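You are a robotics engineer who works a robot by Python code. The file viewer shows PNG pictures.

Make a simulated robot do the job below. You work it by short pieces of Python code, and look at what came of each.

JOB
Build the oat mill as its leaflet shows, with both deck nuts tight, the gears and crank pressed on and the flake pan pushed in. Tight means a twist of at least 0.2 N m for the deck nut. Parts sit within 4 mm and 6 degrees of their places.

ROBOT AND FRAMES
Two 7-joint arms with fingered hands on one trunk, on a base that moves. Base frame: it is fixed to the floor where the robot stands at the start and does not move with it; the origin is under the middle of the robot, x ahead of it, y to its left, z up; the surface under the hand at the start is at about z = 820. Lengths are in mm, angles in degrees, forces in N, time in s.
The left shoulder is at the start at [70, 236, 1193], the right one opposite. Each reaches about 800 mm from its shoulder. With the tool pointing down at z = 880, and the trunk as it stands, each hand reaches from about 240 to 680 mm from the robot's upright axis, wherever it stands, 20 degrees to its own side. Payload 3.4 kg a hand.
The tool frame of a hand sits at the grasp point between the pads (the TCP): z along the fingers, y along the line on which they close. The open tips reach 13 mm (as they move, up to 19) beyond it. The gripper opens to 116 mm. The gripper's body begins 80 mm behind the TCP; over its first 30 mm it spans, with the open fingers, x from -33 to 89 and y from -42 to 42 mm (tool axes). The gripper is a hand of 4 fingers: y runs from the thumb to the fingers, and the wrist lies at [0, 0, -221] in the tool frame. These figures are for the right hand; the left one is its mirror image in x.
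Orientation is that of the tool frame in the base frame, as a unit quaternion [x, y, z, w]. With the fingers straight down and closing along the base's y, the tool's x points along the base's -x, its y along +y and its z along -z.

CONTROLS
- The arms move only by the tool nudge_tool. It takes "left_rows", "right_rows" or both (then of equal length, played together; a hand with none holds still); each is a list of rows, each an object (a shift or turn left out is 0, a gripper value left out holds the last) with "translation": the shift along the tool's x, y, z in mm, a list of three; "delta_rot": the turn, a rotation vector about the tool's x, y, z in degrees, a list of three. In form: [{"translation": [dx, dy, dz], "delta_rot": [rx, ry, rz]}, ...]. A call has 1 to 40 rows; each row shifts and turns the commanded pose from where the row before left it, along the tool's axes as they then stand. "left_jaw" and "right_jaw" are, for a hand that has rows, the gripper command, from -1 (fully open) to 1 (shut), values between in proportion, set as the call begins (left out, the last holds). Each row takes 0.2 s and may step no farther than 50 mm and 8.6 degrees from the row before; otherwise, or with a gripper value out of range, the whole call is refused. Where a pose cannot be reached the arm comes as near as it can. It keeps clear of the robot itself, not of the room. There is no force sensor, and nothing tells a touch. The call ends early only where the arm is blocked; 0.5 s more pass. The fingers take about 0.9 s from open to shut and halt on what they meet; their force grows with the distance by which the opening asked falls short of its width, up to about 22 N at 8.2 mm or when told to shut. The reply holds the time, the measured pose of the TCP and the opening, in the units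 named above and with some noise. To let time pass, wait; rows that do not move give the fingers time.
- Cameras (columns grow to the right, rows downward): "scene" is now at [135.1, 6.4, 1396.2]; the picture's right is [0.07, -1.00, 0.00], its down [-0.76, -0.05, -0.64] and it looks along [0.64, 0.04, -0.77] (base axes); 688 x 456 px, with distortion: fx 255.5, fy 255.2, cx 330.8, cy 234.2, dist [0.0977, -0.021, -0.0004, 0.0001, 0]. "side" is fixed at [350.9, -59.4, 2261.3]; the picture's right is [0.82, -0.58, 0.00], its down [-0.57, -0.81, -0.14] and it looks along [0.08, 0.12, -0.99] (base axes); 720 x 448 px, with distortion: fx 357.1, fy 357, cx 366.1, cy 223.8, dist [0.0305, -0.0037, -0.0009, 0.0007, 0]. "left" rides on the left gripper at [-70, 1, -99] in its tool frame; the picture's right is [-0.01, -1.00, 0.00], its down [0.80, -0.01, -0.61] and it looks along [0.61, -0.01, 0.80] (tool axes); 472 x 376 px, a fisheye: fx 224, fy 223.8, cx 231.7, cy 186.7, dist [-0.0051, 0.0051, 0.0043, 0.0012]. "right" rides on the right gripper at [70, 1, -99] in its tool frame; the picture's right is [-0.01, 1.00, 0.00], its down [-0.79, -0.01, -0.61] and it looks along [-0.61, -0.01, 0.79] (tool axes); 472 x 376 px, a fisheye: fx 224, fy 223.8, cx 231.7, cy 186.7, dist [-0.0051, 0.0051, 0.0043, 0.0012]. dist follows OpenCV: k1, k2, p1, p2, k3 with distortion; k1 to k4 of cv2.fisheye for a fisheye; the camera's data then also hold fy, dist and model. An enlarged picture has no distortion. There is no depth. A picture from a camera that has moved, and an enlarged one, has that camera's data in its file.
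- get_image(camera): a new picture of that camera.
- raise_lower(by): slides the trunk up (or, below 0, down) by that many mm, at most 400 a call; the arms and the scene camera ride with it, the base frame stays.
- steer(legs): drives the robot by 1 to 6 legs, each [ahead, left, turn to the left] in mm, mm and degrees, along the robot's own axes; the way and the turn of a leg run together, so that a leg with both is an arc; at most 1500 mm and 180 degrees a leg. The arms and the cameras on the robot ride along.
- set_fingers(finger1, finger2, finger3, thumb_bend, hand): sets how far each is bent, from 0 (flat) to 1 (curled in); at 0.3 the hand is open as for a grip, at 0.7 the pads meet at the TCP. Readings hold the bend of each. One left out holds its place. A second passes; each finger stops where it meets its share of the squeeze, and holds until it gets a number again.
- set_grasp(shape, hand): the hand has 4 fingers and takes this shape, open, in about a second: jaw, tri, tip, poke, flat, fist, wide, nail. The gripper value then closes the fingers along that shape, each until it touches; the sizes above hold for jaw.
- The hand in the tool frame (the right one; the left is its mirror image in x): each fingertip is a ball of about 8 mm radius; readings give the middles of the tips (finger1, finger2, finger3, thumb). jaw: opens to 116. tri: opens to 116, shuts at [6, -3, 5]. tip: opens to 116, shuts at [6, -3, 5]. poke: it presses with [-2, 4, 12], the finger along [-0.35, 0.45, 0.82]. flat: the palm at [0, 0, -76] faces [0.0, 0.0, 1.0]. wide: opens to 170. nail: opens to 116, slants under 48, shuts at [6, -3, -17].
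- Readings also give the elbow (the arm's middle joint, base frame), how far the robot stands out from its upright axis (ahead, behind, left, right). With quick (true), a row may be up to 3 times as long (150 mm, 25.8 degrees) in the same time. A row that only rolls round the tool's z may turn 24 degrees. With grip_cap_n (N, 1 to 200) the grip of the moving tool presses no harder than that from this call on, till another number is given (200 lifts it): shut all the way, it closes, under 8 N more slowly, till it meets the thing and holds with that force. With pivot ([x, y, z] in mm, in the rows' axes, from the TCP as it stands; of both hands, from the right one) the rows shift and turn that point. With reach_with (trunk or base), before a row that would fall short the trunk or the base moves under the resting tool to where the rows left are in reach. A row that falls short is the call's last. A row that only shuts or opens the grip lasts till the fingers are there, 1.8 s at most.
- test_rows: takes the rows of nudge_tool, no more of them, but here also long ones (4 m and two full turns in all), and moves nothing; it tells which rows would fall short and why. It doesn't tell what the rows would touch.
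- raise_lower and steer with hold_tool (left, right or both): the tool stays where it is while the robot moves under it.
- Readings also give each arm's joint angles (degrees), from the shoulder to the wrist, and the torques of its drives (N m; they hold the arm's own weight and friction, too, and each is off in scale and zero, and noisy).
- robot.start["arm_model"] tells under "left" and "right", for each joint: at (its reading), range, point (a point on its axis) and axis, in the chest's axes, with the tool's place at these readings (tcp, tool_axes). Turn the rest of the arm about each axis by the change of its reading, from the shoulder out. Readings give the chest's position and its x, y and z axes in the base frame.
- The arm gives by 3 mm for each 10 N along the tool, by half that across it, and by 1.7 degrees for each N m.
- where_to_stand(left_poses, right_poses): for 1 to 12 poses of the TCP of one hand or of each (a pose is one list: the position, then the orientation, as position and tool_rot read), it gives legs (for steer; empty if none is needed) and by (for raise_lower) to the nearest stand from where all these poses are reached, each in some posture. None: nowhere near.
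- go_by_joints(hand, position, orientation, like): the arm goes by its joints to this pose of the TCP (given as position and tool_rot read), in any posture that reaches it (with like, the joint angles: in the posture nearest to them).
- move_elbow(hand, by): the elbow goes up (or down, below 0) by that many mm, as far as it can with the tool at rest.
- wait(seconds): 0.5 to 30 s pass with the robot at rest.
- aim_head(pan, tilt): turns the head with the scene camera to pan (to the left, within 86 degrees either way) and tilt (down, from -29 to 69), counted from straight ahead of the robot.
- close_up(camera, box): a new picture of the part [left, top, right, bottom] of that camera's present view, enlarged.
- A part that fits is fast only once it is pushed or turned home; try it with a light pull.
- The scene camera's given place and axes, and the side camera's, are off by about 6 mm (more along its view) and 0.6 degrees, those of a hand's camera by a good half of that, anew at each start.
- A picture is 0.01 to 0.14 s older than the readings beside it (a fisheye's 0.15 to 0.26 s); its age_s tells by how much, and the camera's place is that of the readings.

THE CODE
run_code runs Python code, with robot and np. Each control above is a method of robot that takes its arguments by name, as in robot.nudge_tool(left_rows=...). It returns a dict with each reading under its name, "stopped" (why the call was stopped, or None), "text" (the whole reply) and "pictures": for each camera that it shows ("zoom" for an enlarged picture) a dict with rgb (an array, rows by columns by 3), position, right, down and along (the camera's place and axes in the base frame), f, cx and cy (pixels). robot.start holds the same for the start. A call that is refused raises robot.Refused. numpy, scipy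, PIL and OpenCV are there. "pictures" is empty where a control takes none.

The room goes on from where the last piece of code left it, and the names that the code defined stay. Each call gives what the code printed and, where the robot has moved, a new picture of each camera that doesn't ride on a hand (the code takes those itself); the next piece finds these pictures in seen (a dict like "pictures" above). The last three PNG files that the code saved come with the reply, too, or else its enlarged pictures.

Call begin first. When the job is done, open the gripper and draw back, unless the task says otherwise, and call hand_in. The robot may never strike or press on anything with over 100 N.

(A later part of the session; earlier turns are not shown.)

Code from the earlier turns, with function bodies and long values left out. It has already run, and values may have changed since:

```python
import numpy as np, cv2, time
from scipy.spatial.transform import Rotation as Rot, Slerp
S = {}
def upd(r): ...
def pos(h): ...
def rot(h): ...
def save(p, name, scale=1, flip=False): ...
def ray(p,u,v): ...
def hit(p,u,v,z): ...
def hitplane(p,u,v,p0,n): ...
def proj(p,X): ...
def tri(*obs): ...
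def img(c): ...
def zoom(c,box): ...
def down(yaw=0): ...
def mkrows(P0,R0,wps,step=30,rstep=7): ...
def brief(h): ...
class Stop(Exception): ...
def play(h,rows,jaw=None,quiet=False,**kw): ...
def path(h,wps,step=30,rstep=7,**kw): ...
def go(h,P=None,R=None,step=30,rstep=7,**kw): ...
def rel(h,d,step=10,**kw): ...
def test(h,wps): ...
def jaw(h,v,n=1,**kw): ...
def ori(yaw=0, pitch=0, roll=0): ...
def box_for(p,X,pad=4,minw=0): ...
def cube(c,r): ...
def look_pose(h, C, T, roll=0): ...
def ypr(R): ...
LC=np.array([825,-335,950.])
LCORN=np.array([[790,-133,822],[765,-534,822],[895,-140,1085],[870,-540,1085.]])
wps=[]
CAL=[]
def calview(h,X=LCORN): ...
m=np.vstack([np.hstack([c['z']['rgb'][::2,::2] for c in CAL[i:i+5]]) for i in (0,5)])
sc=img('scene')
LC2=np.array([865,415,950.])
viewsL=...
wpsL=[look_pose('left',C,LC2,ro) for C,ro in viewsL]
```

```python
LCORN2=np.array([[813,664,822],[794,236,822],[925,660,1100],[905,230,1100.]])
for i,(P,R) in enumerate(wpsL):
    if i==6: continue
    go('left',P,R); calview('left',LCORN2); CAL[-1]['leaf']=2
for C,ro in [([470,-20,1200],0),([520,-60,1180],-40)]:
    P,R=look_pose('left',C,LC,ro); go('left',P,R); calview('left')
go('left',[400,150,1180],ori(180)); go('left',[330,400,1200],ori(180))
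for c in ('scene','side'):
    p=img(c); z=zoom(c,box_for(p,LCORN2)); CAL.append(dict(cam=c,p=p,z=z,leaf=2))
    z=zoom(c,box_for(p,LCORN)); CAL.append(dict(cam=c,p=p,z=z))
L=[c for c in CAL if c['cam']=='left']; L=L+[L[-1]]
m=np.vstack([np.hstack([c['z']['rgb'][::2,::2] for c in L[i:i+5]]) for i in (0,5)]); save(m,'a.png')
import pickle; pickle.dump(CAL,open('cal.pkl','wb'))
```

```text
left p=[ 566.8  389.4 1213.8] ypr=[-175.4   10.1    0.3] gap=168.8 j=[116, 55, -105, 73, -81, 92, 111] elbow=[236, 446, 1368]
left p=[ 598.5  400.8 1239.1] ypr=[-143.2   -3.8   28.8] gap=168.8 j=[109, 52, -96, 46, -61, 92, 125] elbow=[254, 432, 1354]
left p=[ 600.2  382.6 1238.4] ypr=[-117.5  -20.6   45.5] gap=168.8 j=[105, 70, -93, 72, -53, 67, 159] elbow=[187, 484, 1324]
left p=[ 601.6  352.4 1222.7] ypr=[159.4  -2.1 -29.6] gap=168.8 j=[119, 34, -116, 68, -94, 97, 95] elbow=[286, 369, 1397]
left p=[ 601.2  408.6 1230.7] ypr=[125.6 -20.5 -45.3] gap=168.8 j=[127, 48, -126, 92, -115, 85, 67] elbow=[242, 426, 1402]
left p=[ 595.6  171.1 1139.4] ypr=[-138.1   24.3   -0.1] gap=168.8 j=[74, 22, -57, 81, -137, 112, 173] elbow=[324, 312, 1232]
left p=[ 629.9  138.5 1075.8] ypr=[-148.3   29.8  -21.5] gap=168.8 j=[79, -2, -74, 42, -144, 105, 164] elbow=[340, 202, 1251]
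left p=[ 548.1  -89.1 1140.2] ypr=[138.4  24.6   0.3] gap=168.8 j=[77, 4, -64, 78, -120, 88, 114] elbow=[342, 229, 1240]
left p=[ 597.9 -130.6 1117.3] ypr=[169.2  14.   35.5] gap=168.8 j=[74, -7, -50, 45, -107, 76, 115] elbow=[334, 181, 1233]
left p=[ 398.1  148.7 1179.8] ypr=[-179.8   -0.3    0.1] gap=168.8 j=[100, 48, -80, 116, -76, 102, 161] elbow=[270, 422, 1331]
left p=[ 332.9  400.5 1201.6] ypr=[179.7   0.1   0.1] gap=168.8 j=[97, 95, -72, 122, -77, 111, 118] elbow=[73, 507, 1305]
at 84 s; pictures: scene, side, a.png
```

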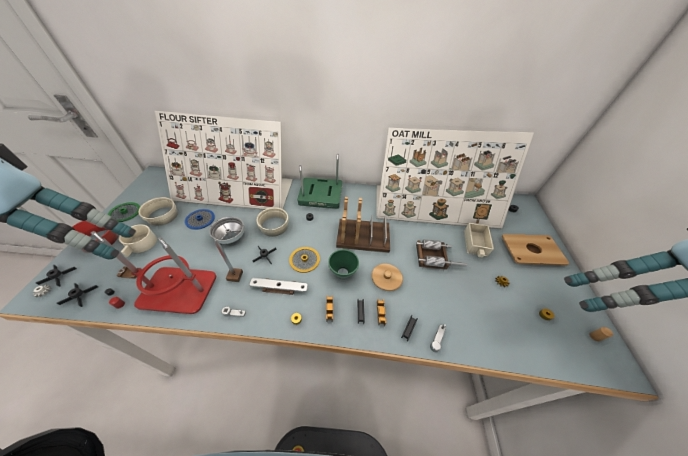

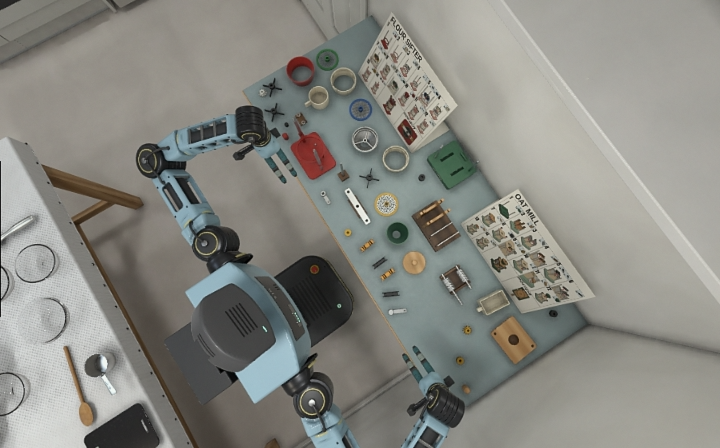

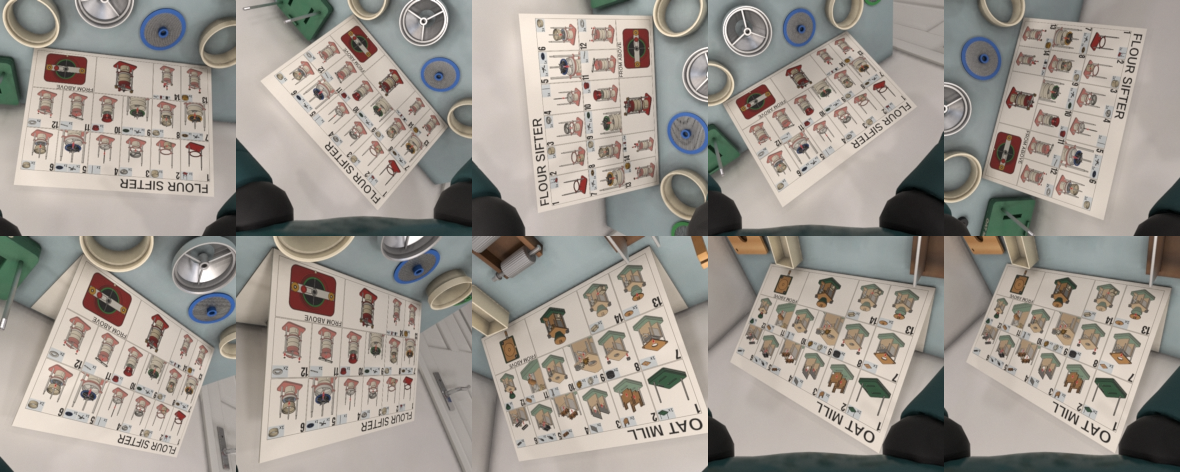

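```python
from scipy.optimize import least_squares
def gray(z): return cv2.cvtColor(np.asarray(z['rgb']).astype(np.uint8),cv2.COLOR_RGB2GRAY)
def planeH(za,zb,corn):
    n=np.cross(corn[1]-corn[0],corn[2]-corn[0])
    return cv2.getPerspectiveTransform(proj(za,corn).astype(np.float32),proj(zb,corn).astype(np.float32))
sift=cv2.SIFT_create()
def homog(za,zb,corn):
    A=gray(za);B=gray(zb);H=planeH(za,zb,corn).astype(float)
    mask=np.zeros_like(A); q=proj(za,corn[[0,1,3,2]]); q=q.mean(0)+(q-q.mean(0))*0.9
    cv2.fillPoly(mask,[q.astype(np.int32)],255)
    W=cv2.warpPerspective(B,H,A.shape[::-1],flags=cv2.INTER_CUBIC|cv2.WARP_INVERSE_MAP)
    k1,d1=sift.detectAndCompute(A,mask);k2,d2=sift.detectAndCompute(W,None)
    m=[a for a,b in cv2.BFMatcher().knnMatch(d1,d2,k=2) if a.distance<0.8*b.distance]
    p1=np.float32([k1[a.queryIdx].pt for a in m]);p2=np.float32([k2[a.trainIdx].pt for a in m])
    H2,inl=cv2.findHomography(p1,p2,cv2.RANSAC,2.0); H=H@H2
    pts=cv2.goodFeaturesToTrack(A,250,0.02,12,mask=mask)
    def nrm(I):
        I=I.astype(np.float32);I=cv2.GaussianBlur(I,(0,0),0.8);mu=cv2.GaussianBlur(I,(0,0),10);s=np.sqrt(cv2.GaussianBlur((I-mu)**2,(0,0),10))+3
        return np.clip((I-mu)/s*40+128,0,255).astype(np.uint8)
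    for it in range(2):
        W=cv2.warpPerspective(B,H,A.shape[::-1],flags=cv2.INTER_CUBIC|cv2.WARP_INVERSE_MAP)
        p2,st,er=cv2.calcOpticalFlowPyrLK(nrm(A),nrm(W),pts,None,winSize=(25,25),maxLevel=1)
        ok=(st[:,0]==1)&(er[:,0]<18)
        H2,inl=cv2.findHomography(pts[ok],p2[ok],cv2.RANSAC,0.6); H=H@H2
    return H,int(inl.sum()),q
OBS=[];NP=0;X0=[]
for leaf,corn in ((1,LCORN),(2,LCORN2)):
    V=[i for i,c in enumerate(CAL) if c.get('leaf',1)==leaf]
    ref=CAL[V[0]]['z']
    for i in V:
        H,n,q=homog(ref,CAL[i]['z'],corn) if i!=V[0] else (np.eye(3),0,None)
        if i==V[0]:
            g=np.array([corn[0]+a*(corn[1]-corn[0])+b*(corn[2]-corn[0]) for a in(.15,.5,.85) for b in (.15,.5,.8)]); uv0=proj(ref,g); X0.append(g)
        uv=cv2.perspectiveTransform(uv0[None],H)[0]
        OBS.append((i,np.arange(9)+NP,uv)); print(leaf,i,CAL[i]['cam'],n,end=' | ')
    NP+=9
X0=np.vstack(X0)
def corr(p,d):
    M=np.stack([p['right'],p['down'],p['along']],1)
    u,_,vt=np.linalg.svd(M);M=u@vt
    M2=M@Rot.from_rotvec(d[3:6],degrees=True).as_matrix()
    q=dict(p);q['position']=np.array(p['position'])+M@d[:3];q['right'],q['down'],q['along']=M2.T
    return q
cams=['right','left','scene','side']
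def res(x,show=False):
    X=x[24:].reshape(-1,3);out=[]
    for i,idx,uv in OBS:
        c=CAL[i];k=cams.index(c['cam']);z=corr(c['z'],x[6*k:6*k+6])
        dist=np.linalg.norm(X[idx]-z['position'],axis=1)[:,None]
        e=(proj(z,X[idx])-uv)/z['f']*dist
        out.append(e.ravel()/0.5)
        if show: print(i,c['cam'],np.round(e.mean(0),2).tolist(),round(float(e.std(0).max()),2))
    out.append(x[:24]/np.array([3,3,3,.35,.35,.35]*2+[6,6,9,.6,.6,.6]*2)*1.5)
    return np.concatenate(out)
sol=least_squares(res,np.r_[np.zeros(24),X0.ravel()])
print(); res(sol.x,True); print(np.round(sol.x[:24].reshape(4,6),2).tolist()); print(sol.x[24:].reshape(-1,3))
```

```text
1 0 right 0 | 1 1 right 221 | 1 2 right 221 | 1 3 right 221 | 1 4 right 220 | 1 5 right 221 | 1 6 right 221 | 1 7 right 221 | 1 8 right 220 | 1 9 right 219 | 1 10 scene 221 | 1 11 side 221 | 1 19 left 221 | 1 20 left 221 | 1 22 scene 221 | 1 24 side 221 | 2 12 left 0 | 2 13 left 220 | 2 14 left 220 | 2 15 left 220 | 2 16 left 220 | 2 17 left 220 | 2 18 left 219 | 2 21 scene 219 | 2 23 side 220 | 
0 right [-0.23, -1.11] 0.2
1 right [-0.35, 0.11] 0.16
2 right [0.1, 0.95] 0.23
3 right [0.82, 0.01] 0.1
4 right [-0.33, 0.69] 0.08
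5 right [0.57, 1.04] 0.33
6 right [-0.92, 0.42] 0.07
7 right [1.12, -0.4] 0.07
8 right [-0.8, -0.92] 0.15
9 right [0.02, -0.8] 0.14
10 scene [0.13, -0.2] 0.14
11 side [0.02, 0.01] 0.09
19 left [0.47, 0.53] 0.07
20 left [-0.21, 0.42] 0.07
22 scene [-0.1, 0.12] 0.16
24 side [0.02, 0.01] 0.09
12 left [-0.88, 0.16] 0.12
13 left [1.08, 1.11] 0.11
14 left [-0.83, -1.02] 0.15
15 left [-0.83, -0.66] 0.28
16 left [0.72, -0.26] 0.1
17 left [0.36, -0.36] 0.09
18 left [0.11, 0.07] 0.24
21 scene [-0.03, 0.08] 0.07
23 side [-0.03, -0.0] 0.03
[[-1.22, -0.78, 2.99, -0.13, 0.03, 0.41], [-0.66, -1.6, -1.79, 0.02, 0.03, 0.33], [4.77, 4.24, -7.73, 0.17, -0.17, -0.19], [2.36, 4.19, 1.2, -0.09, 0.18, -0.11]]
[[ 800.6 -196.3  863. ]
 [ 849.6 -195.3  947.7]
 [ 894.1 -194.4 1024.5]
 [ 792.9 -335.3  861. ]
 [ 841.9 -338.6  945.9]
 [ 886.4 -341.7 1023. ]
 [ 785.2 -475.5  859. ]
 [ 834.3 -483.3  944.2]
 [ 878.8 -490.3 1021.6]
 [ 830.4  601.6  858. ]
 [ 881.8  606.1  946.6]
 [ 928.3  610.3 1026.9]
 [ 823.2  449.6  857.2]
 [ 874.5  449.6  945.9]
 [ 920.9  449.7 1026.1]
 [ 816.1  297.3  856.5]
 [ 867.1  292.9  945.2]
 [ 913.4  288.9 1025.5]]
at 84 s; pictures: none, as the robot has not moved
```

```python
DEL={c:sol.x[6*i:6*i+6].copy() for i,c in enumerate(cams)}
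src5 = r'''
def corr(p,d):
    M=np.stack([p['right'],p['down'],p['along']],1)
    u,_,vt=np.linalg.svd(M);M=u@vt
    M2=M@Rot.from_rotvec(d[3:6],degrees=True).as_matrix()
    q=dict(p);q['position']=np.array(p['position'])+M@d[:3];q['right'],q['down'],q['along']=M2.T
    return q
def cimg(c): return corr(img(c),DEL[c])
def czoom(c,box): return corr(zoom(c,box),DEL[c])
def Kof(p): return np.array([[p['f'],0,p['cx']],[0,p.get('fy',p['f']),p['cy']],[0,0,1.]])
def Mof(p): return np.stack([p['right'],p['down'],p['along']],1)
def reaim(z,T,rad,size=900,up=None):
    a=np.array(T,float)-z['position'];D=np.linalg.norm(a);a/=D
    if up is None: up=np.array([0,0,1.]) if abs(a[2])<0.93 else np.array([1.,0,0])
    r=np.cross(a,up);r/=np.linalg.norm(r);d=np.cross(a,r)
    v=dict(position=z['position'],right=r,down=d,along=a,f=size/2*D/rad,cx=size/2,cy=size/2)
    H=Kof(z)@Mof(z).T@Mof(v)@np.linalg.inv(Kof(v))
    v['rgb']=cv2.warpPerspective(np.asarray(z['rgb']).astype(np.uint8),H,(size,size),flags=cv2.INTER_CUBIC|cv2.WARP_INVERSE_MAP)
    return v
def view(c,T,rad,size=900,up=None,p=None):
    p=p or cimg(c)
    a=np.array(T,float)-p['position'];a/=np.linalg.norm(a)
    e1=np.cross(a,p['right']);e1/=np.linalg.norm(e1);e2=np.cross(a,e1)
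    X=np.array([np.array(T)+rad*1.05*(np.cos(t)*e1+np.sin(t)*e2) for t in np.linspace(0,6.28,16)])
    uv=proj(p,X);lo=uv.min(0);hi=uv.max(0);H,W=p['rgb'].shape[:2]
    cc=(lo+hi)/2;s=np.maximum((hi-lo)/2,12)
    lo=np.clip(cc-s,0,[W-20,H-20]);hi=np.clip(cc+s,20,[W,H])
    z=czoom(c,[lo[0],lo[1],hi[0],hi[1]])
    v=reaim(z,T,rad,size,up);v['cam']=c
    for h in('left','right'): v[h+'_P']=pos(h);v[h+'_R']=rot(h)
    return v
def draw(v,lines=(),pts=(),ticks=True,gamma=1.0):
    a=np.asarray(v['rgb']).astype(np.uint8)
    if gamma!=1: a=((a/255.)**gamma*255).astype(np.uint8)
    a=np.ascontiguousarray(a.copy())
    cols=[(255,0,0),(0,255,255),(255,255,0),(255,0,255),(0,255,0)]
    for k,grp in enumerate(lines):
        for L in grp:
            L=np.array(L,float)
            if ((L-v['position'])@v['along']).min()<5: continue
            uv=proj(v,L); cv2.polylines(a,[np.round(uv*16).astype(np.int32)],False,cols[k%5],1,cv2.LINE_AA,4)
    for X in pts:
        u,w=proj(v,X)[0]
        if abs(u)<1e4 and abs(w)<1e4: cv2.drawMarker(a,(int(round(u)),int(round(w))),(255,0,0),cv2.MARKER_CROSS,11,1)
    if ticks:
        H,W=a.shape[:2]
        for x in range(0,W,100):
            for y in range(0,H,100):
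                cv2.drawMarker(a,(x,y),(255,255,255),cv2.MARKER_CROSS,5,1)
            cv2.putText(a,str(x),(x+2,12),0,0.4,(255,255,0),1,cv2.LINE_AA)
        for y in range(100,H,100): cv2.putText(a,str(y),(2,y-2),0,0.4,(255,255,0),1,cv2.LINE_AA)
    return a
def show(v,name,lines=(),pts=(),**k):
    if isinstance(v,(list,tuple)): save(np.hstack([draw(x,lines,pts,**k) for x in v]),name)
    else: save(draw(v,lines,pts,**k),name)
def boxl(lo,hi):
    (a,b,c),(d,e,f)=lo,hi
    r=lambda z:[[a,b,z],[d,b,z],[d,e,z],[a,e,z],[a,b,z]]
    return [np.array(r(c),float),np.array(r(f),float)]+[np.array([[x,y,c],[x,y,f]],float) for x in(a,d) for y in(b,e)]
def circ(c,r,n=(0,0,1),k=36):
    n=np.array(n,float);n/=np.linalg.norm(n);e1=np.cross(n,[0.3,0.5,0.81]);e1/=np.linalg.norm(e1);e2=np.cross(n,e1)
    t=np.linspace(0,2*np.pi,k+1)[:,None];return np.array(c,float)+r*(np.cos(t)*e1+np.sin(t)*e2)
def xf(lines,P,R): return [R.apply(np.array(L,float))+P for L in lines]
def Rz(a): return Rot.from_euler('z',a,degrees=True)
'''
open('h5.py','w').write(src5); exec(src5)
b1=view('scene',[890,95,890],130,1000); b2=view('side',[890,95,890],130,1000)
show(b1,'a.png'); show(b2,'b.png')
```

```text
at 84 s; pictures: a.png, b.png
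```

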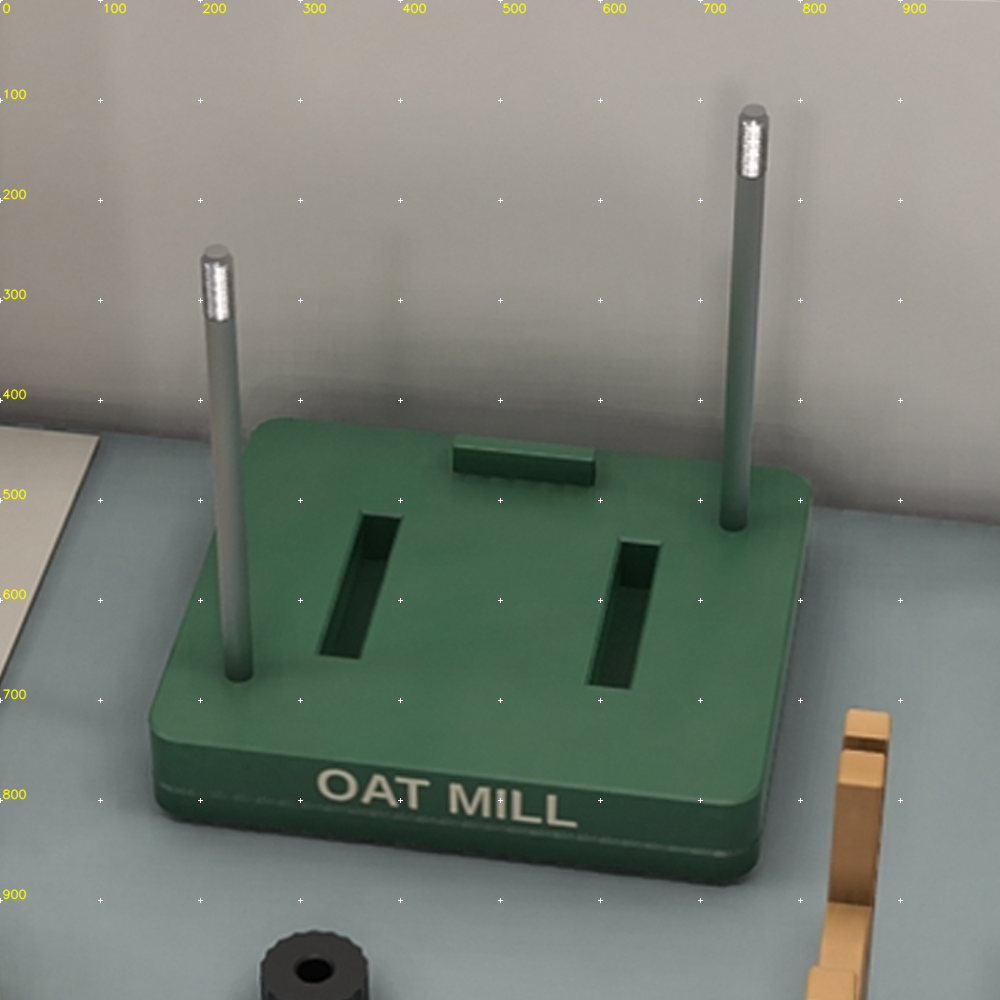

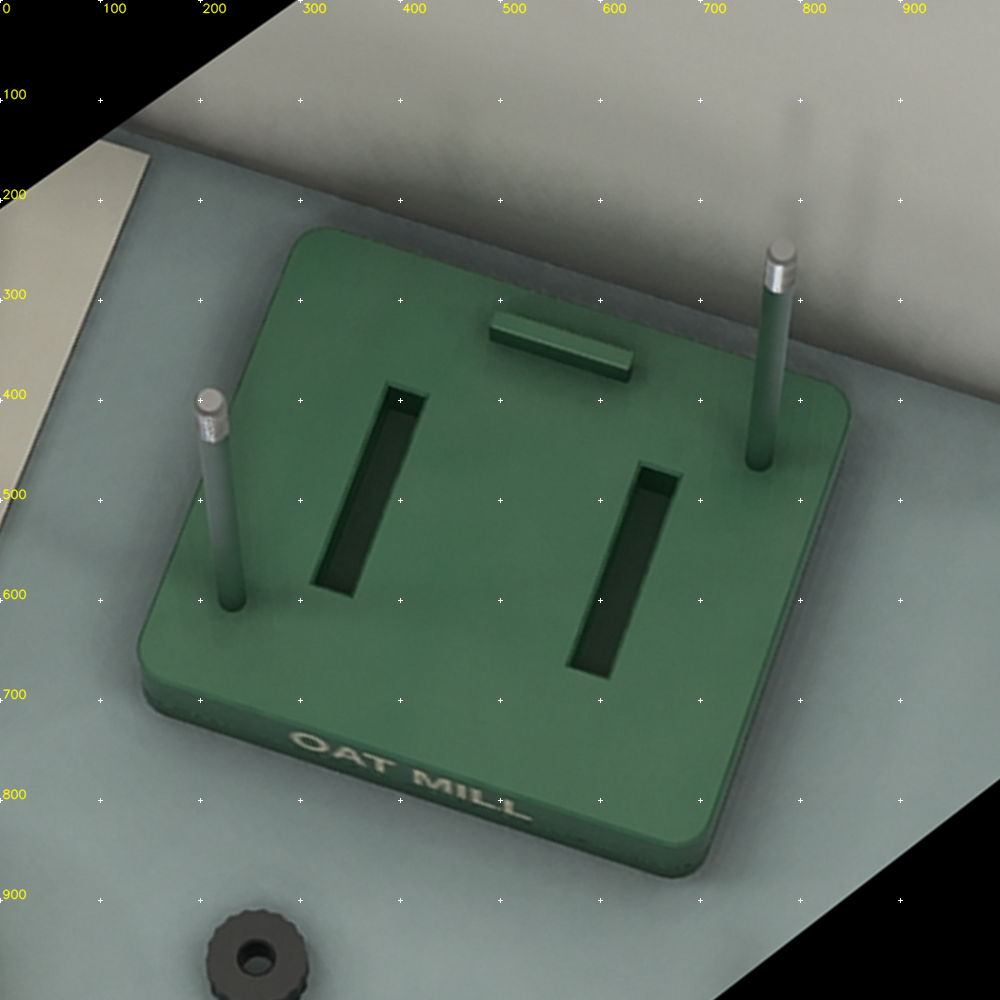

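```python
F={'rodF_top':((216,251),(210,401)),'rodB_top':((754,110),(782,250)),'rodF_bot':((238,673),(231,599)),'rodB_bot':((733,523),(759,459)),
'L_bl':((360,512),(386,381)),'L_br':((403,516),(429,395)),'L_fl':((317,655),(310,584)),'L_fr':((360,658),(353,598)),
'R_bl':((620,539),(640,461)),'R_br':((662,543),(683,475)),'R_fl':((588,685),(566,665)),'R_fr':((630,689),(610,679)),
'stop_tl':((454,445),(490,323)),'stop_tr':((595,458),(631,366)),'nut':((314,969),(256,957))}
for k,(a,b) in F.items(): print(k,*tri((b1,*a),(b2,*b)))
for k,a in {'fl':(148,640),'f1':(200,693),'f2':(650,837),'l':(220,440),'r':(780,620),'b':(560,297)}.items(): print(k,hit(b2,*a,851))
print('wall',hit(b2,200,152,820),hit(b2,990,398,820))
r1=view('scene',[700,-65,890],125,1000); r2=view('side',[700,-65,890],125,1000)
show(r1,'a.png'); show(r2,'b.png')
```

```text
rodF_top [857.5 159.3 985.3] [0.2, 0.2]
rodB_top [936.1  36.1 985.1] [0.0, 0.0]
rodF_bot [857.8 160.  851.3] [0.0, 0.0]
rodB_bot [936.3  36.3 851.2] [0.0, 0.0]
L_bl [930.5 139.  849.6] [0.0, 0.0]
L_br [929.7 126.7 850.1] [0.1, 0.1]
L_fl [868.  141.  850.8] [0.2, 0.2]
L_fr [867.  129.  851.8] [0.1, 0.1]
R_bl [927.3  66.7 849.8] [0.1, 0.1]
R_br [926.5  54.8 850.2] [0.2, 0.2]
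R_fl [865.3  69.2 850.5] [0.4, 0.4]
R_fr [864.7  57.5 850.8] [0.3, 0.3]
stop_tl [950.5 115.5 860. ] [0.1, 0.1]
stop_tr [948.9  75.8 860.4] [0.0, 0.0]
nut [769.5 126.  835.1] [0.0, 0.0]
fl [840.6 177.6 851. ]
f1 [830.2 159.9 851. ]
f2 [825.2  35.1 851. ]
l [900.8 176.6 851. ]
r [893.4  18.6 851. ]
b [967.1 100.7 851. ]
wall [995.  213.6 820. ] [984.8 -17.7 820. ]
at 84 s; pictures: a.png, b.png
```

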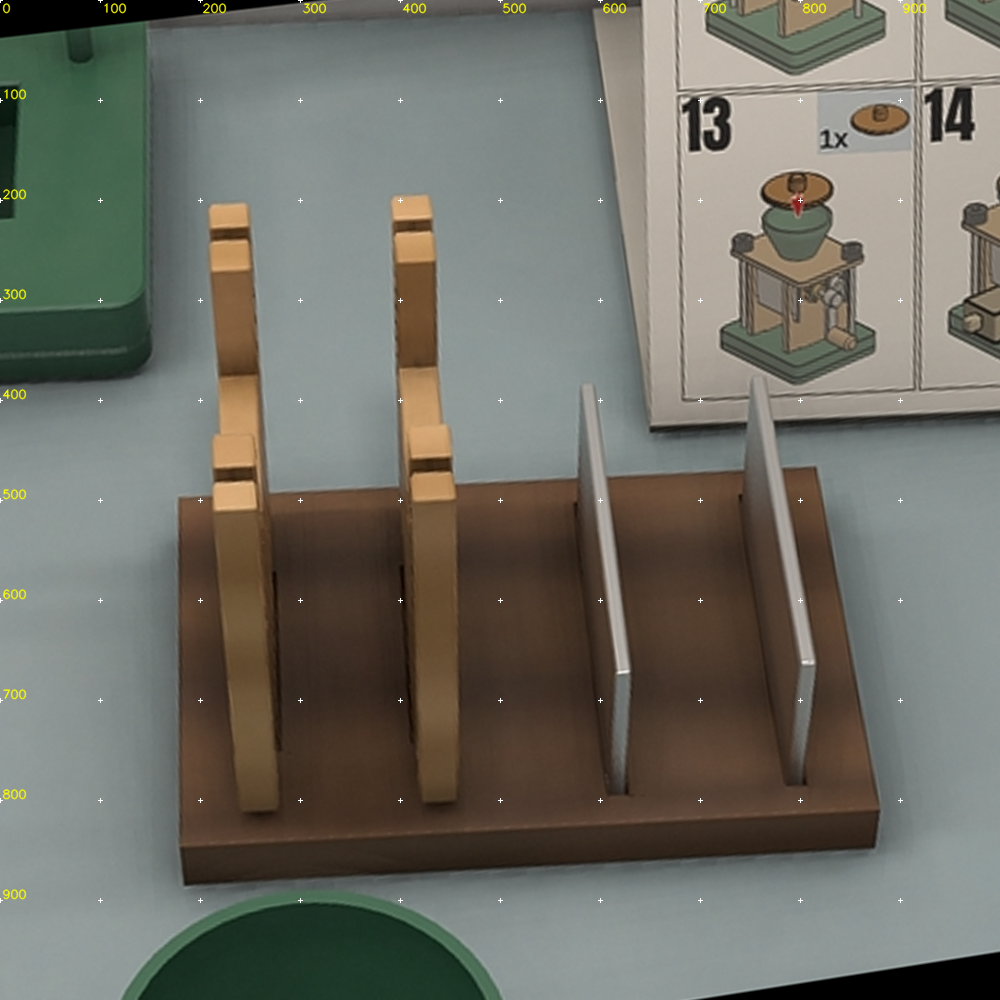

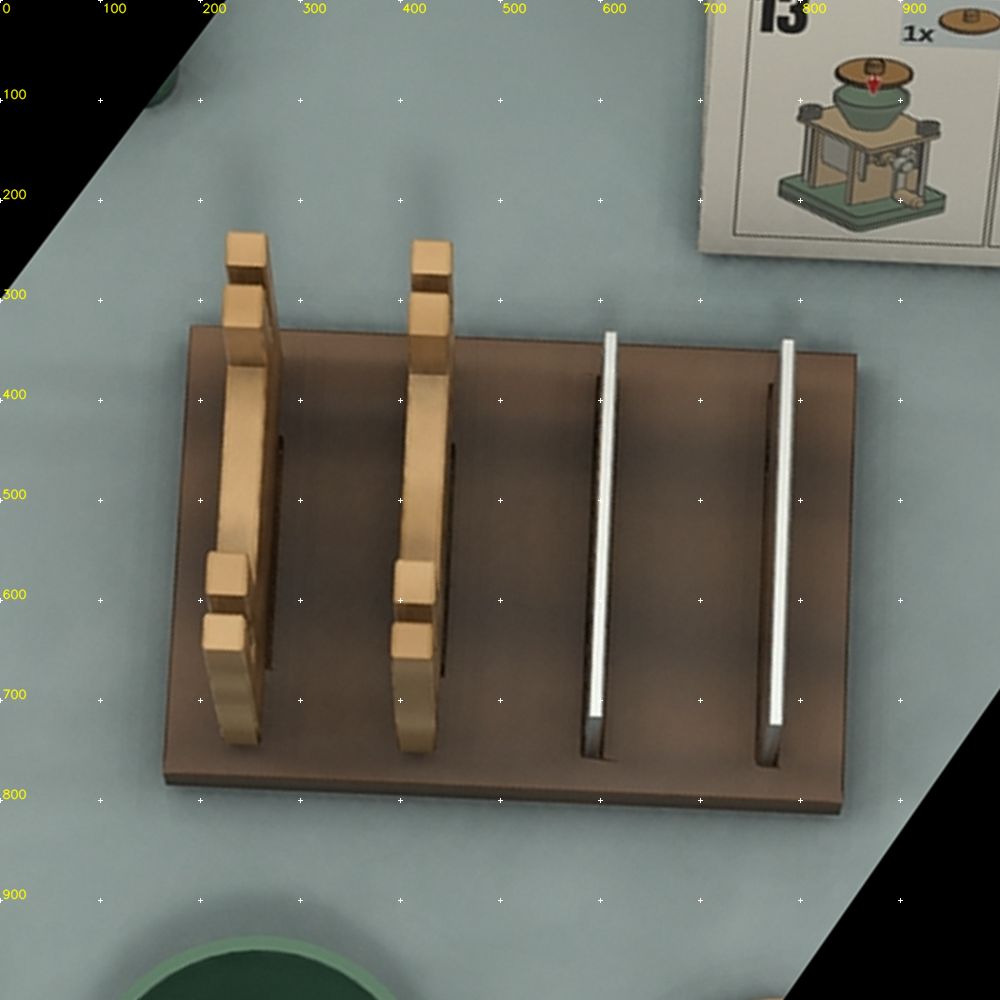

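```python
F={'p1_back_top':((228,204),(246,232)),'p1_front_top':((234,510),(224,648)),'p1_notch_back':((238,375),(246,365)),'p1_front_bot':((259,811),(240,744)),
'p2_back_top':((411,196),(432,240)),'p2_front_top':((433,500),(412,657)),'p2_front_bot':((439,802),(417,752)),
's1_back':((587,384),(611,332)),'s1_front':((622,672),(595,716)),'s2_back':((758,377),(788,340)),'s2_front':((808,662),(776,724)),'rack_fl_top':((181,847),(164,773)),'rack_fr_top':((879,809),(842,802)),'rack_fr_bot':((876,847),(840,814)),'rack_br':((817,467),(856,354))}
for k,(a,b) in F.items(): print(k,*tri((r1,*a),(r2,*b)))
P,R=look_pose('right',[600,-330,1060],[700,-60,900],0); print(P,ypr(R),P+R.apply([0,0,-221]))
test('right',[([480,-350,1120],ori(30)),(P,R)])
```

```text
p1_back_top [751.9  -3.4 948.9] [0.0, 0.0]
p1_front_top [648.8   0.9 948.2] [0.3, 0.3]
p1_notch_back [728.6  -2.3 912.8] [0.2, 0.2]
p1_front_bot [648.3   1.4 839.6] [0.2, 0.2]
p2_back_top [750.  -48.5 948.8] [0.0, 0.0]
p2_front_top [646.6 -43.9 948.5] [0.2, 0.2]
p2_front_bot [646.3 -43.7 839.3] [0.1, 0.1]
s1_back [745.8 -93.1 882.8] [0.0, 0.0]
s1_front [646.3 -88.6 883.2] [0.1, 0.1]
s2_back [ 743.8 -138.   882.3] [0.1, 0.1]
s2_front [ 644.2 -133.6  883.4] [0.0, 0.0]
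rack_fl_top [641.2  21.1 837. ] [0.0, 0.0]
rack_fr_top [ 633.7 -152.8  836.8] [0.1, 0.1]
rack_fr_bot [ 633.6 -153.2  821.3] [0.1, 0.1]
rack_br [ 753.  -158.3  836.5] [0.2, 0.2]
[ 636.3 -232.7  997.3] [ 69.9 -23.6   0.2] [ 606.5 -316.2 1199.8]
10 rows: every row is in reach
right fingertips at the last pose, as now bent (base frame): [[540.0, -224.0, 1003.0], [552.0, -191.0, 1018.0], [730.0, -257.0, 1018.0], [716.0, -288.0, 1000.0]]
at 84 s; pictures: scene, side
```

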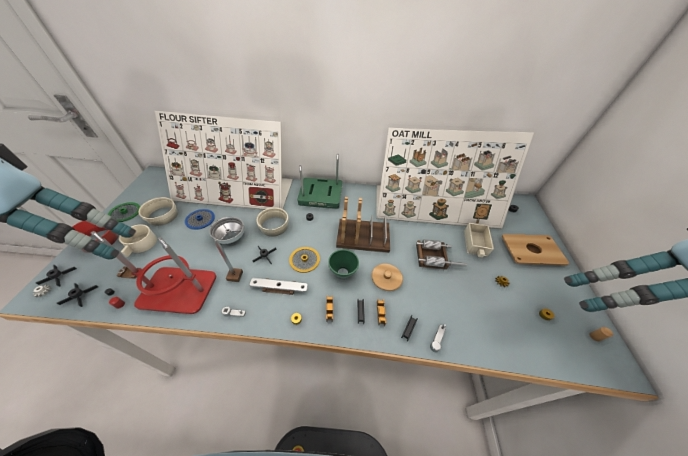

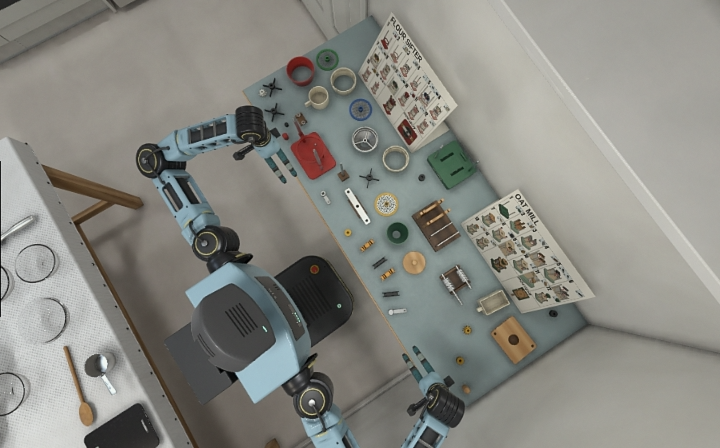

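```python
path('right',[([480,-350,1120],ori(30)),(P,R)])
upd(robot.wait(seconds=0.5))
r3=view('right',[700,-65,890],100,1000); show(r3,'a.png')
r4=view('right',[540,-70,840],110,1000); show(r4,'b.png')
r5=view('right',[620,-290,850],80,1000); show(r5,'c.png')
```

```text
right p=[ 637.1 -234.7  998. ] ypr=[ 69.6 -23.6   0.4] gap=168.1 j=[72, 33, -71, 49, -87, 74, 30] elbow=[304, -365, 1230]
at 88 s; pictures: scene, side, a.png, b.png, c.png
```

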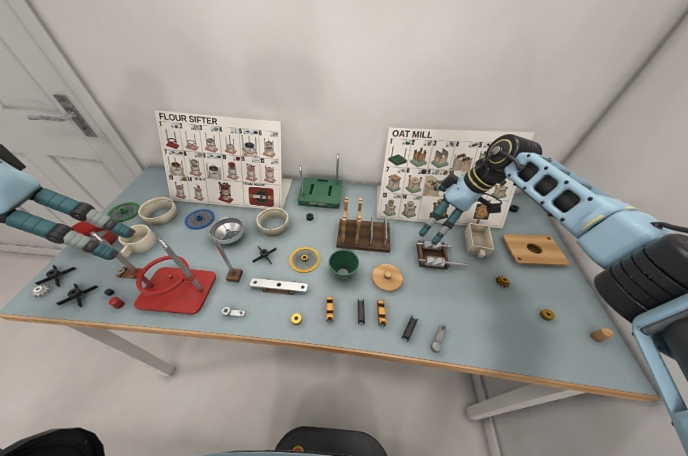

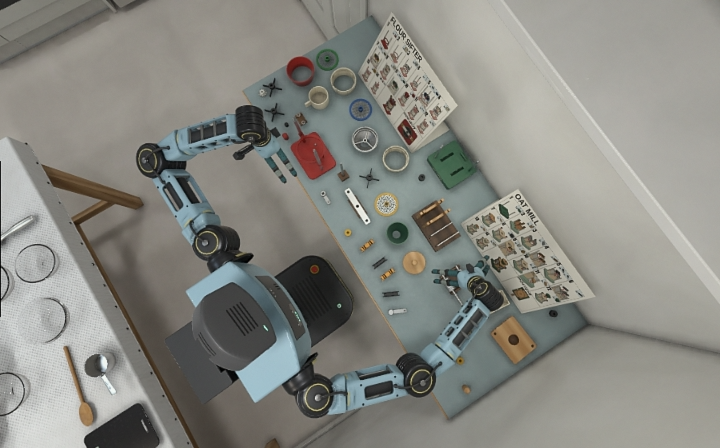

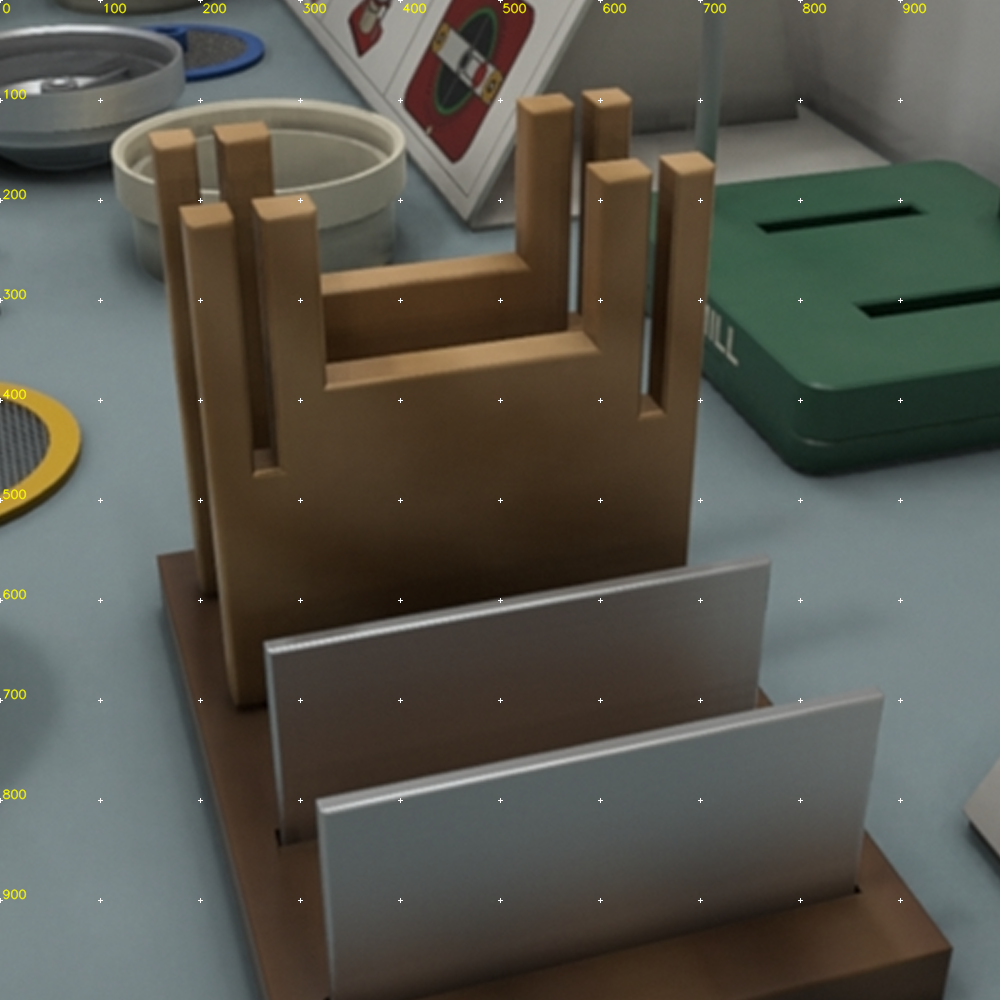

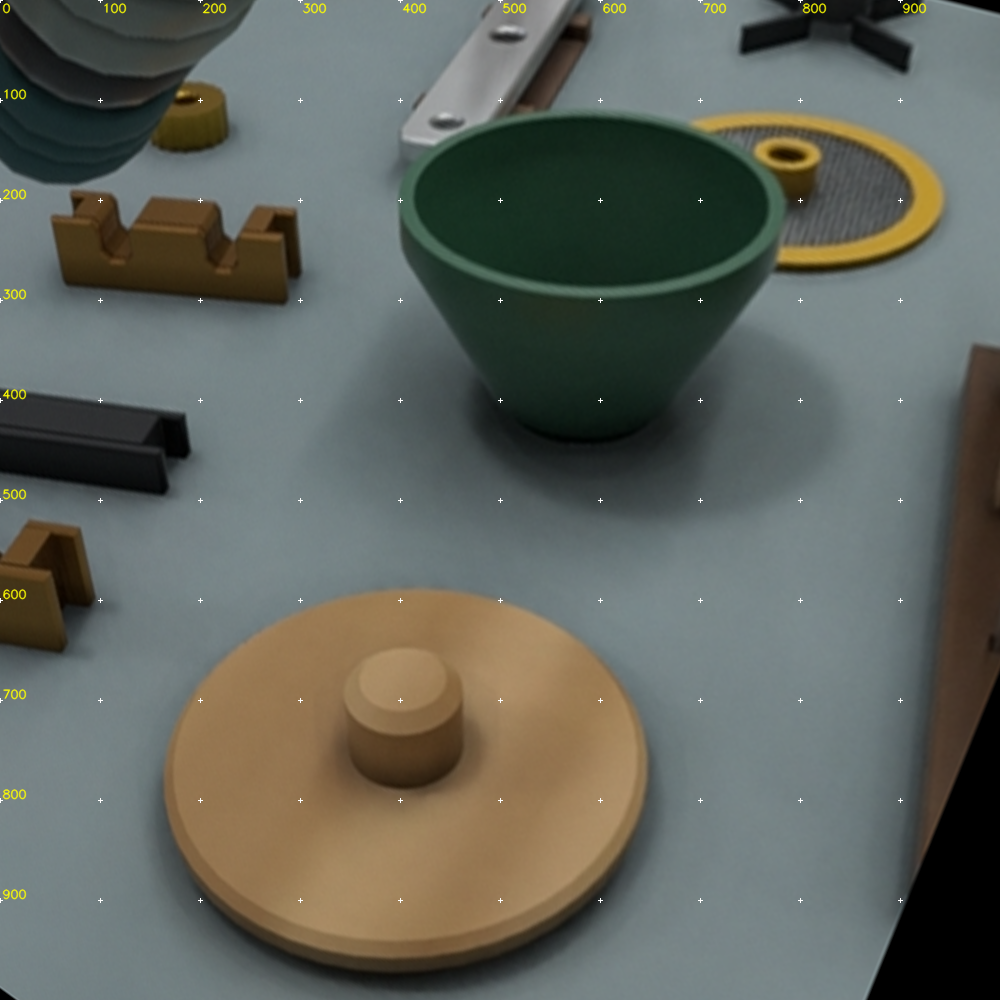

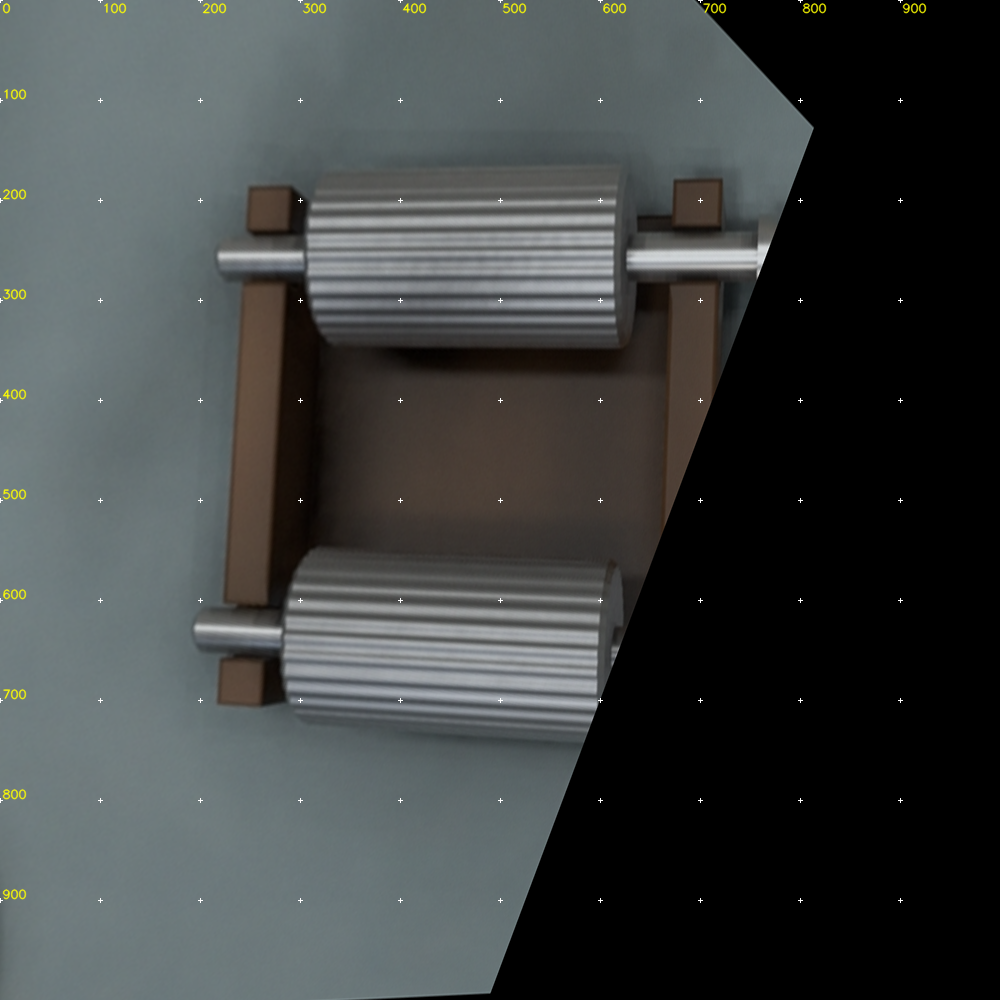

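```python
Rk=Rz(-2.55); pc=np.array([698.3,-46.2,839.5]); n=Rk.apply([0,1,0])
for k,a in {'front_top':(187,226),'slit_f1':(233,221),'slit_f2':(264,217),'notch_top_f':(317,212),'slit_bot1':(254,477),'slit_bot2':(285,473),'notch_bot_f':(326,389),'notch_bot_b':(600,350),'notch_top_b':(601,182),'slit_b1':(651,176),'slit_b2':(675,173),'back_top':(714,168),'bot':(237,710)}.items():
    print(k,Rk.inv().apply(hitplane(r3,*a,pc-5*n,n)-pc))
s1=view('scene',[440,-110,830],190,1200); s2=view('side',[440,-110,830],190,1200)
show(s1,'a.png'); show(s2,'b.png')
```

```text
front_top [-52.1  -5.  110. ]
slit_f1 [-43.8  -5.  109.9]
slit_f2 [-38.1  -5.  110. ]
notch_top_f [-28.3  -5.  109.8]
slit_bot1 [-44.1  -5.   56.4]
slit_bot2 [-37.9  -5.   56.3]
notch_bot_f [-28.7  -5.   73.5]
notch_bot_b [28.3 -5.  73.6]
notch_top_b [ 27.3  -5.  109.5]
slit_b1 [ 37.6  -5.  109.5]
slit_b2 [ 42.7  -5.  109.6]
back_top [ 50.9  -5.  109.7]
bot [-52.1  -5.    0.3]
at 88 s; pictures: a.png, b.png
```

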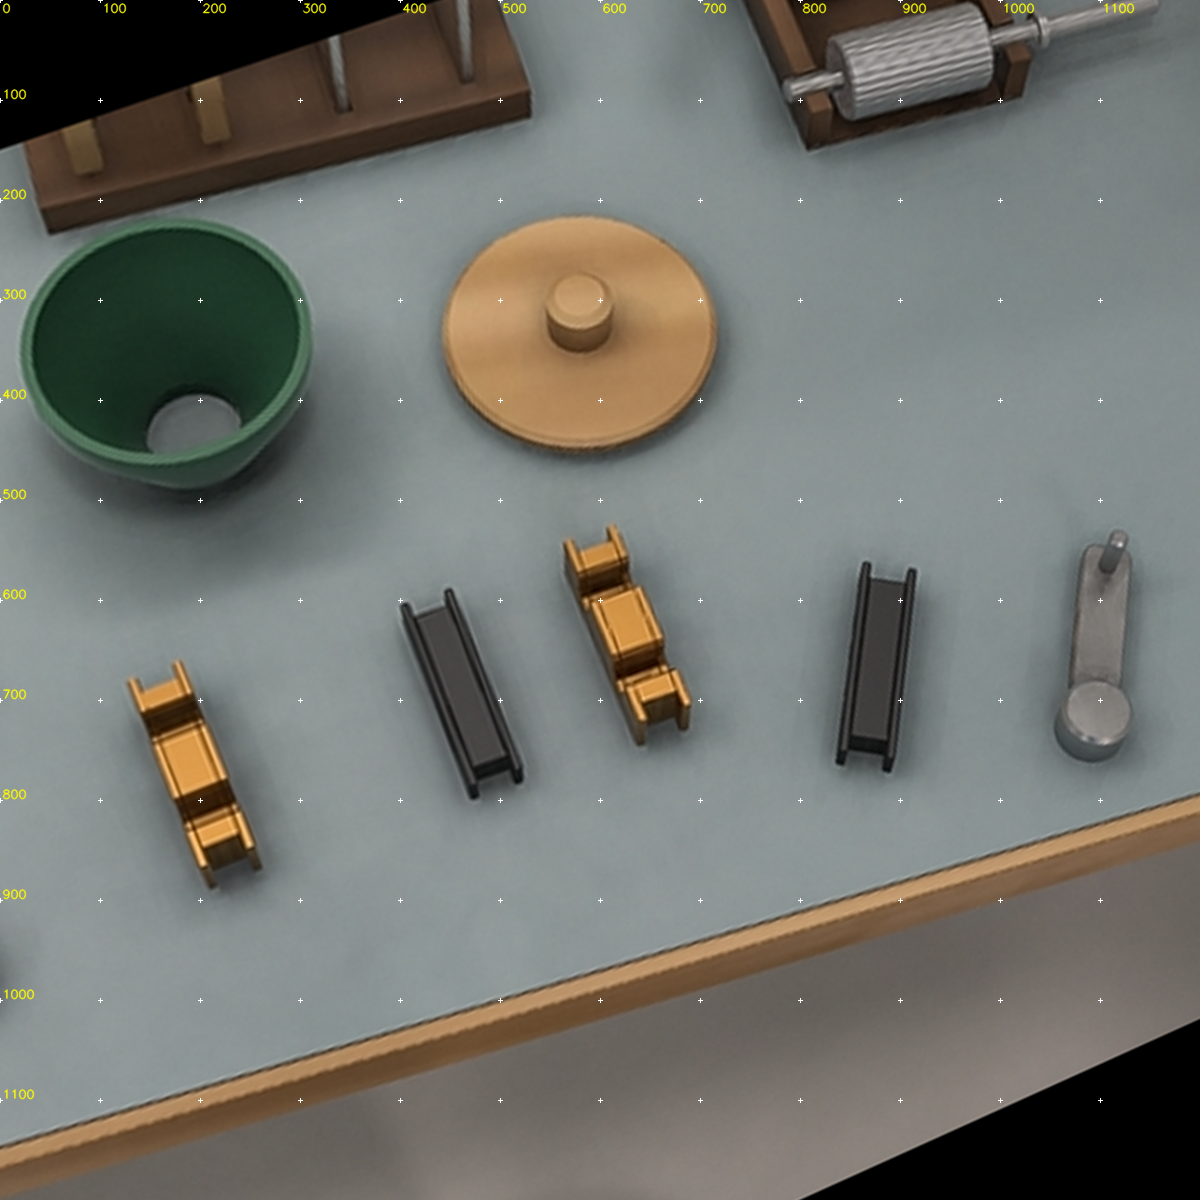

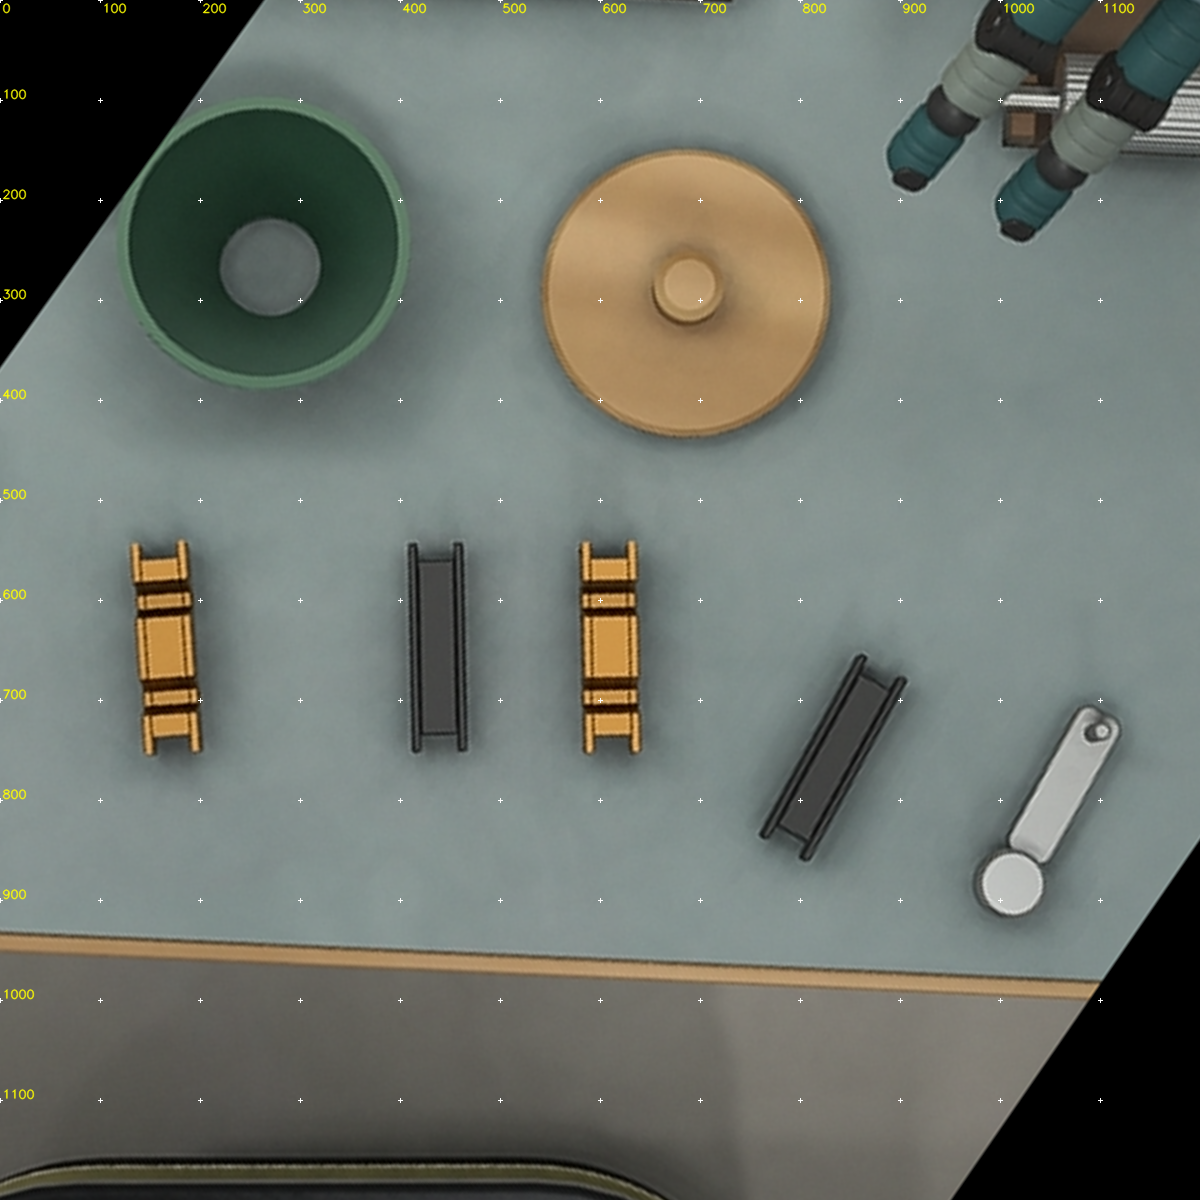

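```python
path('right',[([520,-250,1100],ori(30)),([450,-120,1080],ori(0))])
P,R=look_pose('left',[450,170,1100],[450,-120,1100],0); print(P,ypr(R))
P,R=look_pose('left',[430,200,1140],[450,-120,1110],0)
go('left',[400,250,1200],ori(150,20)); go('left',P,R)
out=[]
for sh in ('jaw','tri','tip'):
    upd(robot.set_grasp(shape=sh,hand='right')); jaw('right',0.7,quiet=True); print(sh,S['right_finger_gap'],S['right_fingertips'],S['right_bend'])
    upd(robot.wait(seconds=0.5))
    T=pos('right')+[0,0,45]
    out.append([view('left',T,85,500),view('right',pos('right')+[0,0,10],55,500)])
save(np.vstack([np.hstack([draw(o[k],pts=[pos('right')]) for o in out]) for k in (0,1)]),'a.png')
```

```text
right p=[ 450.6 -119.9 1078.7] ypr=[-0.2 -0.3  0.2] gap=168.1 j=[82, 39, -79, 106, -94, 97, 157] elbow=[299, -385, 1264]
[ 450.3   48.8 1095.7] [89.7 52.7  0. ]
left p=[ 401.   249.8 1200.5] ypr=[149.9  19.5  -0. ] gap=168.8 j=[95, 80, -70, 132, -81, 90, 113] elbow=[141, 502, 1310]
left p=[ 437.2   78.9 1124. ] ypr=[93.3 47.7 -0.4] gap=168.8 j=[76, 63, -79, 116, -66, 53, 47] elbow=[218, 464, 1268]
jaw 17.4 [[19.6, 15.1, 3.7], [-18.7, 15.2, 4.1], [-19.3, -15.1, 3.7], [18.9, -15.9, 5.0]] [0.65, 0.65, 0.65, 0.64]
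tri 16.6 [[19.5, 17.4, 5.1], [-18.0, 16.9, 5.3], [-19.1, -17.1, 5.0], [19.1, -17.1, 5.4]] [0.64, 0.64, 0.64, 0.65]
tip 18.9 [[18.7, 16.4, 4.3], [-19.3, 16.7, 4.4], [-18.6, -16.8, 4.0], [19.4, -17.0, 4.2]] [0.65, 0.65, 0.65, 0.63]
at 107 s; pictures: scene, side, a.png
```

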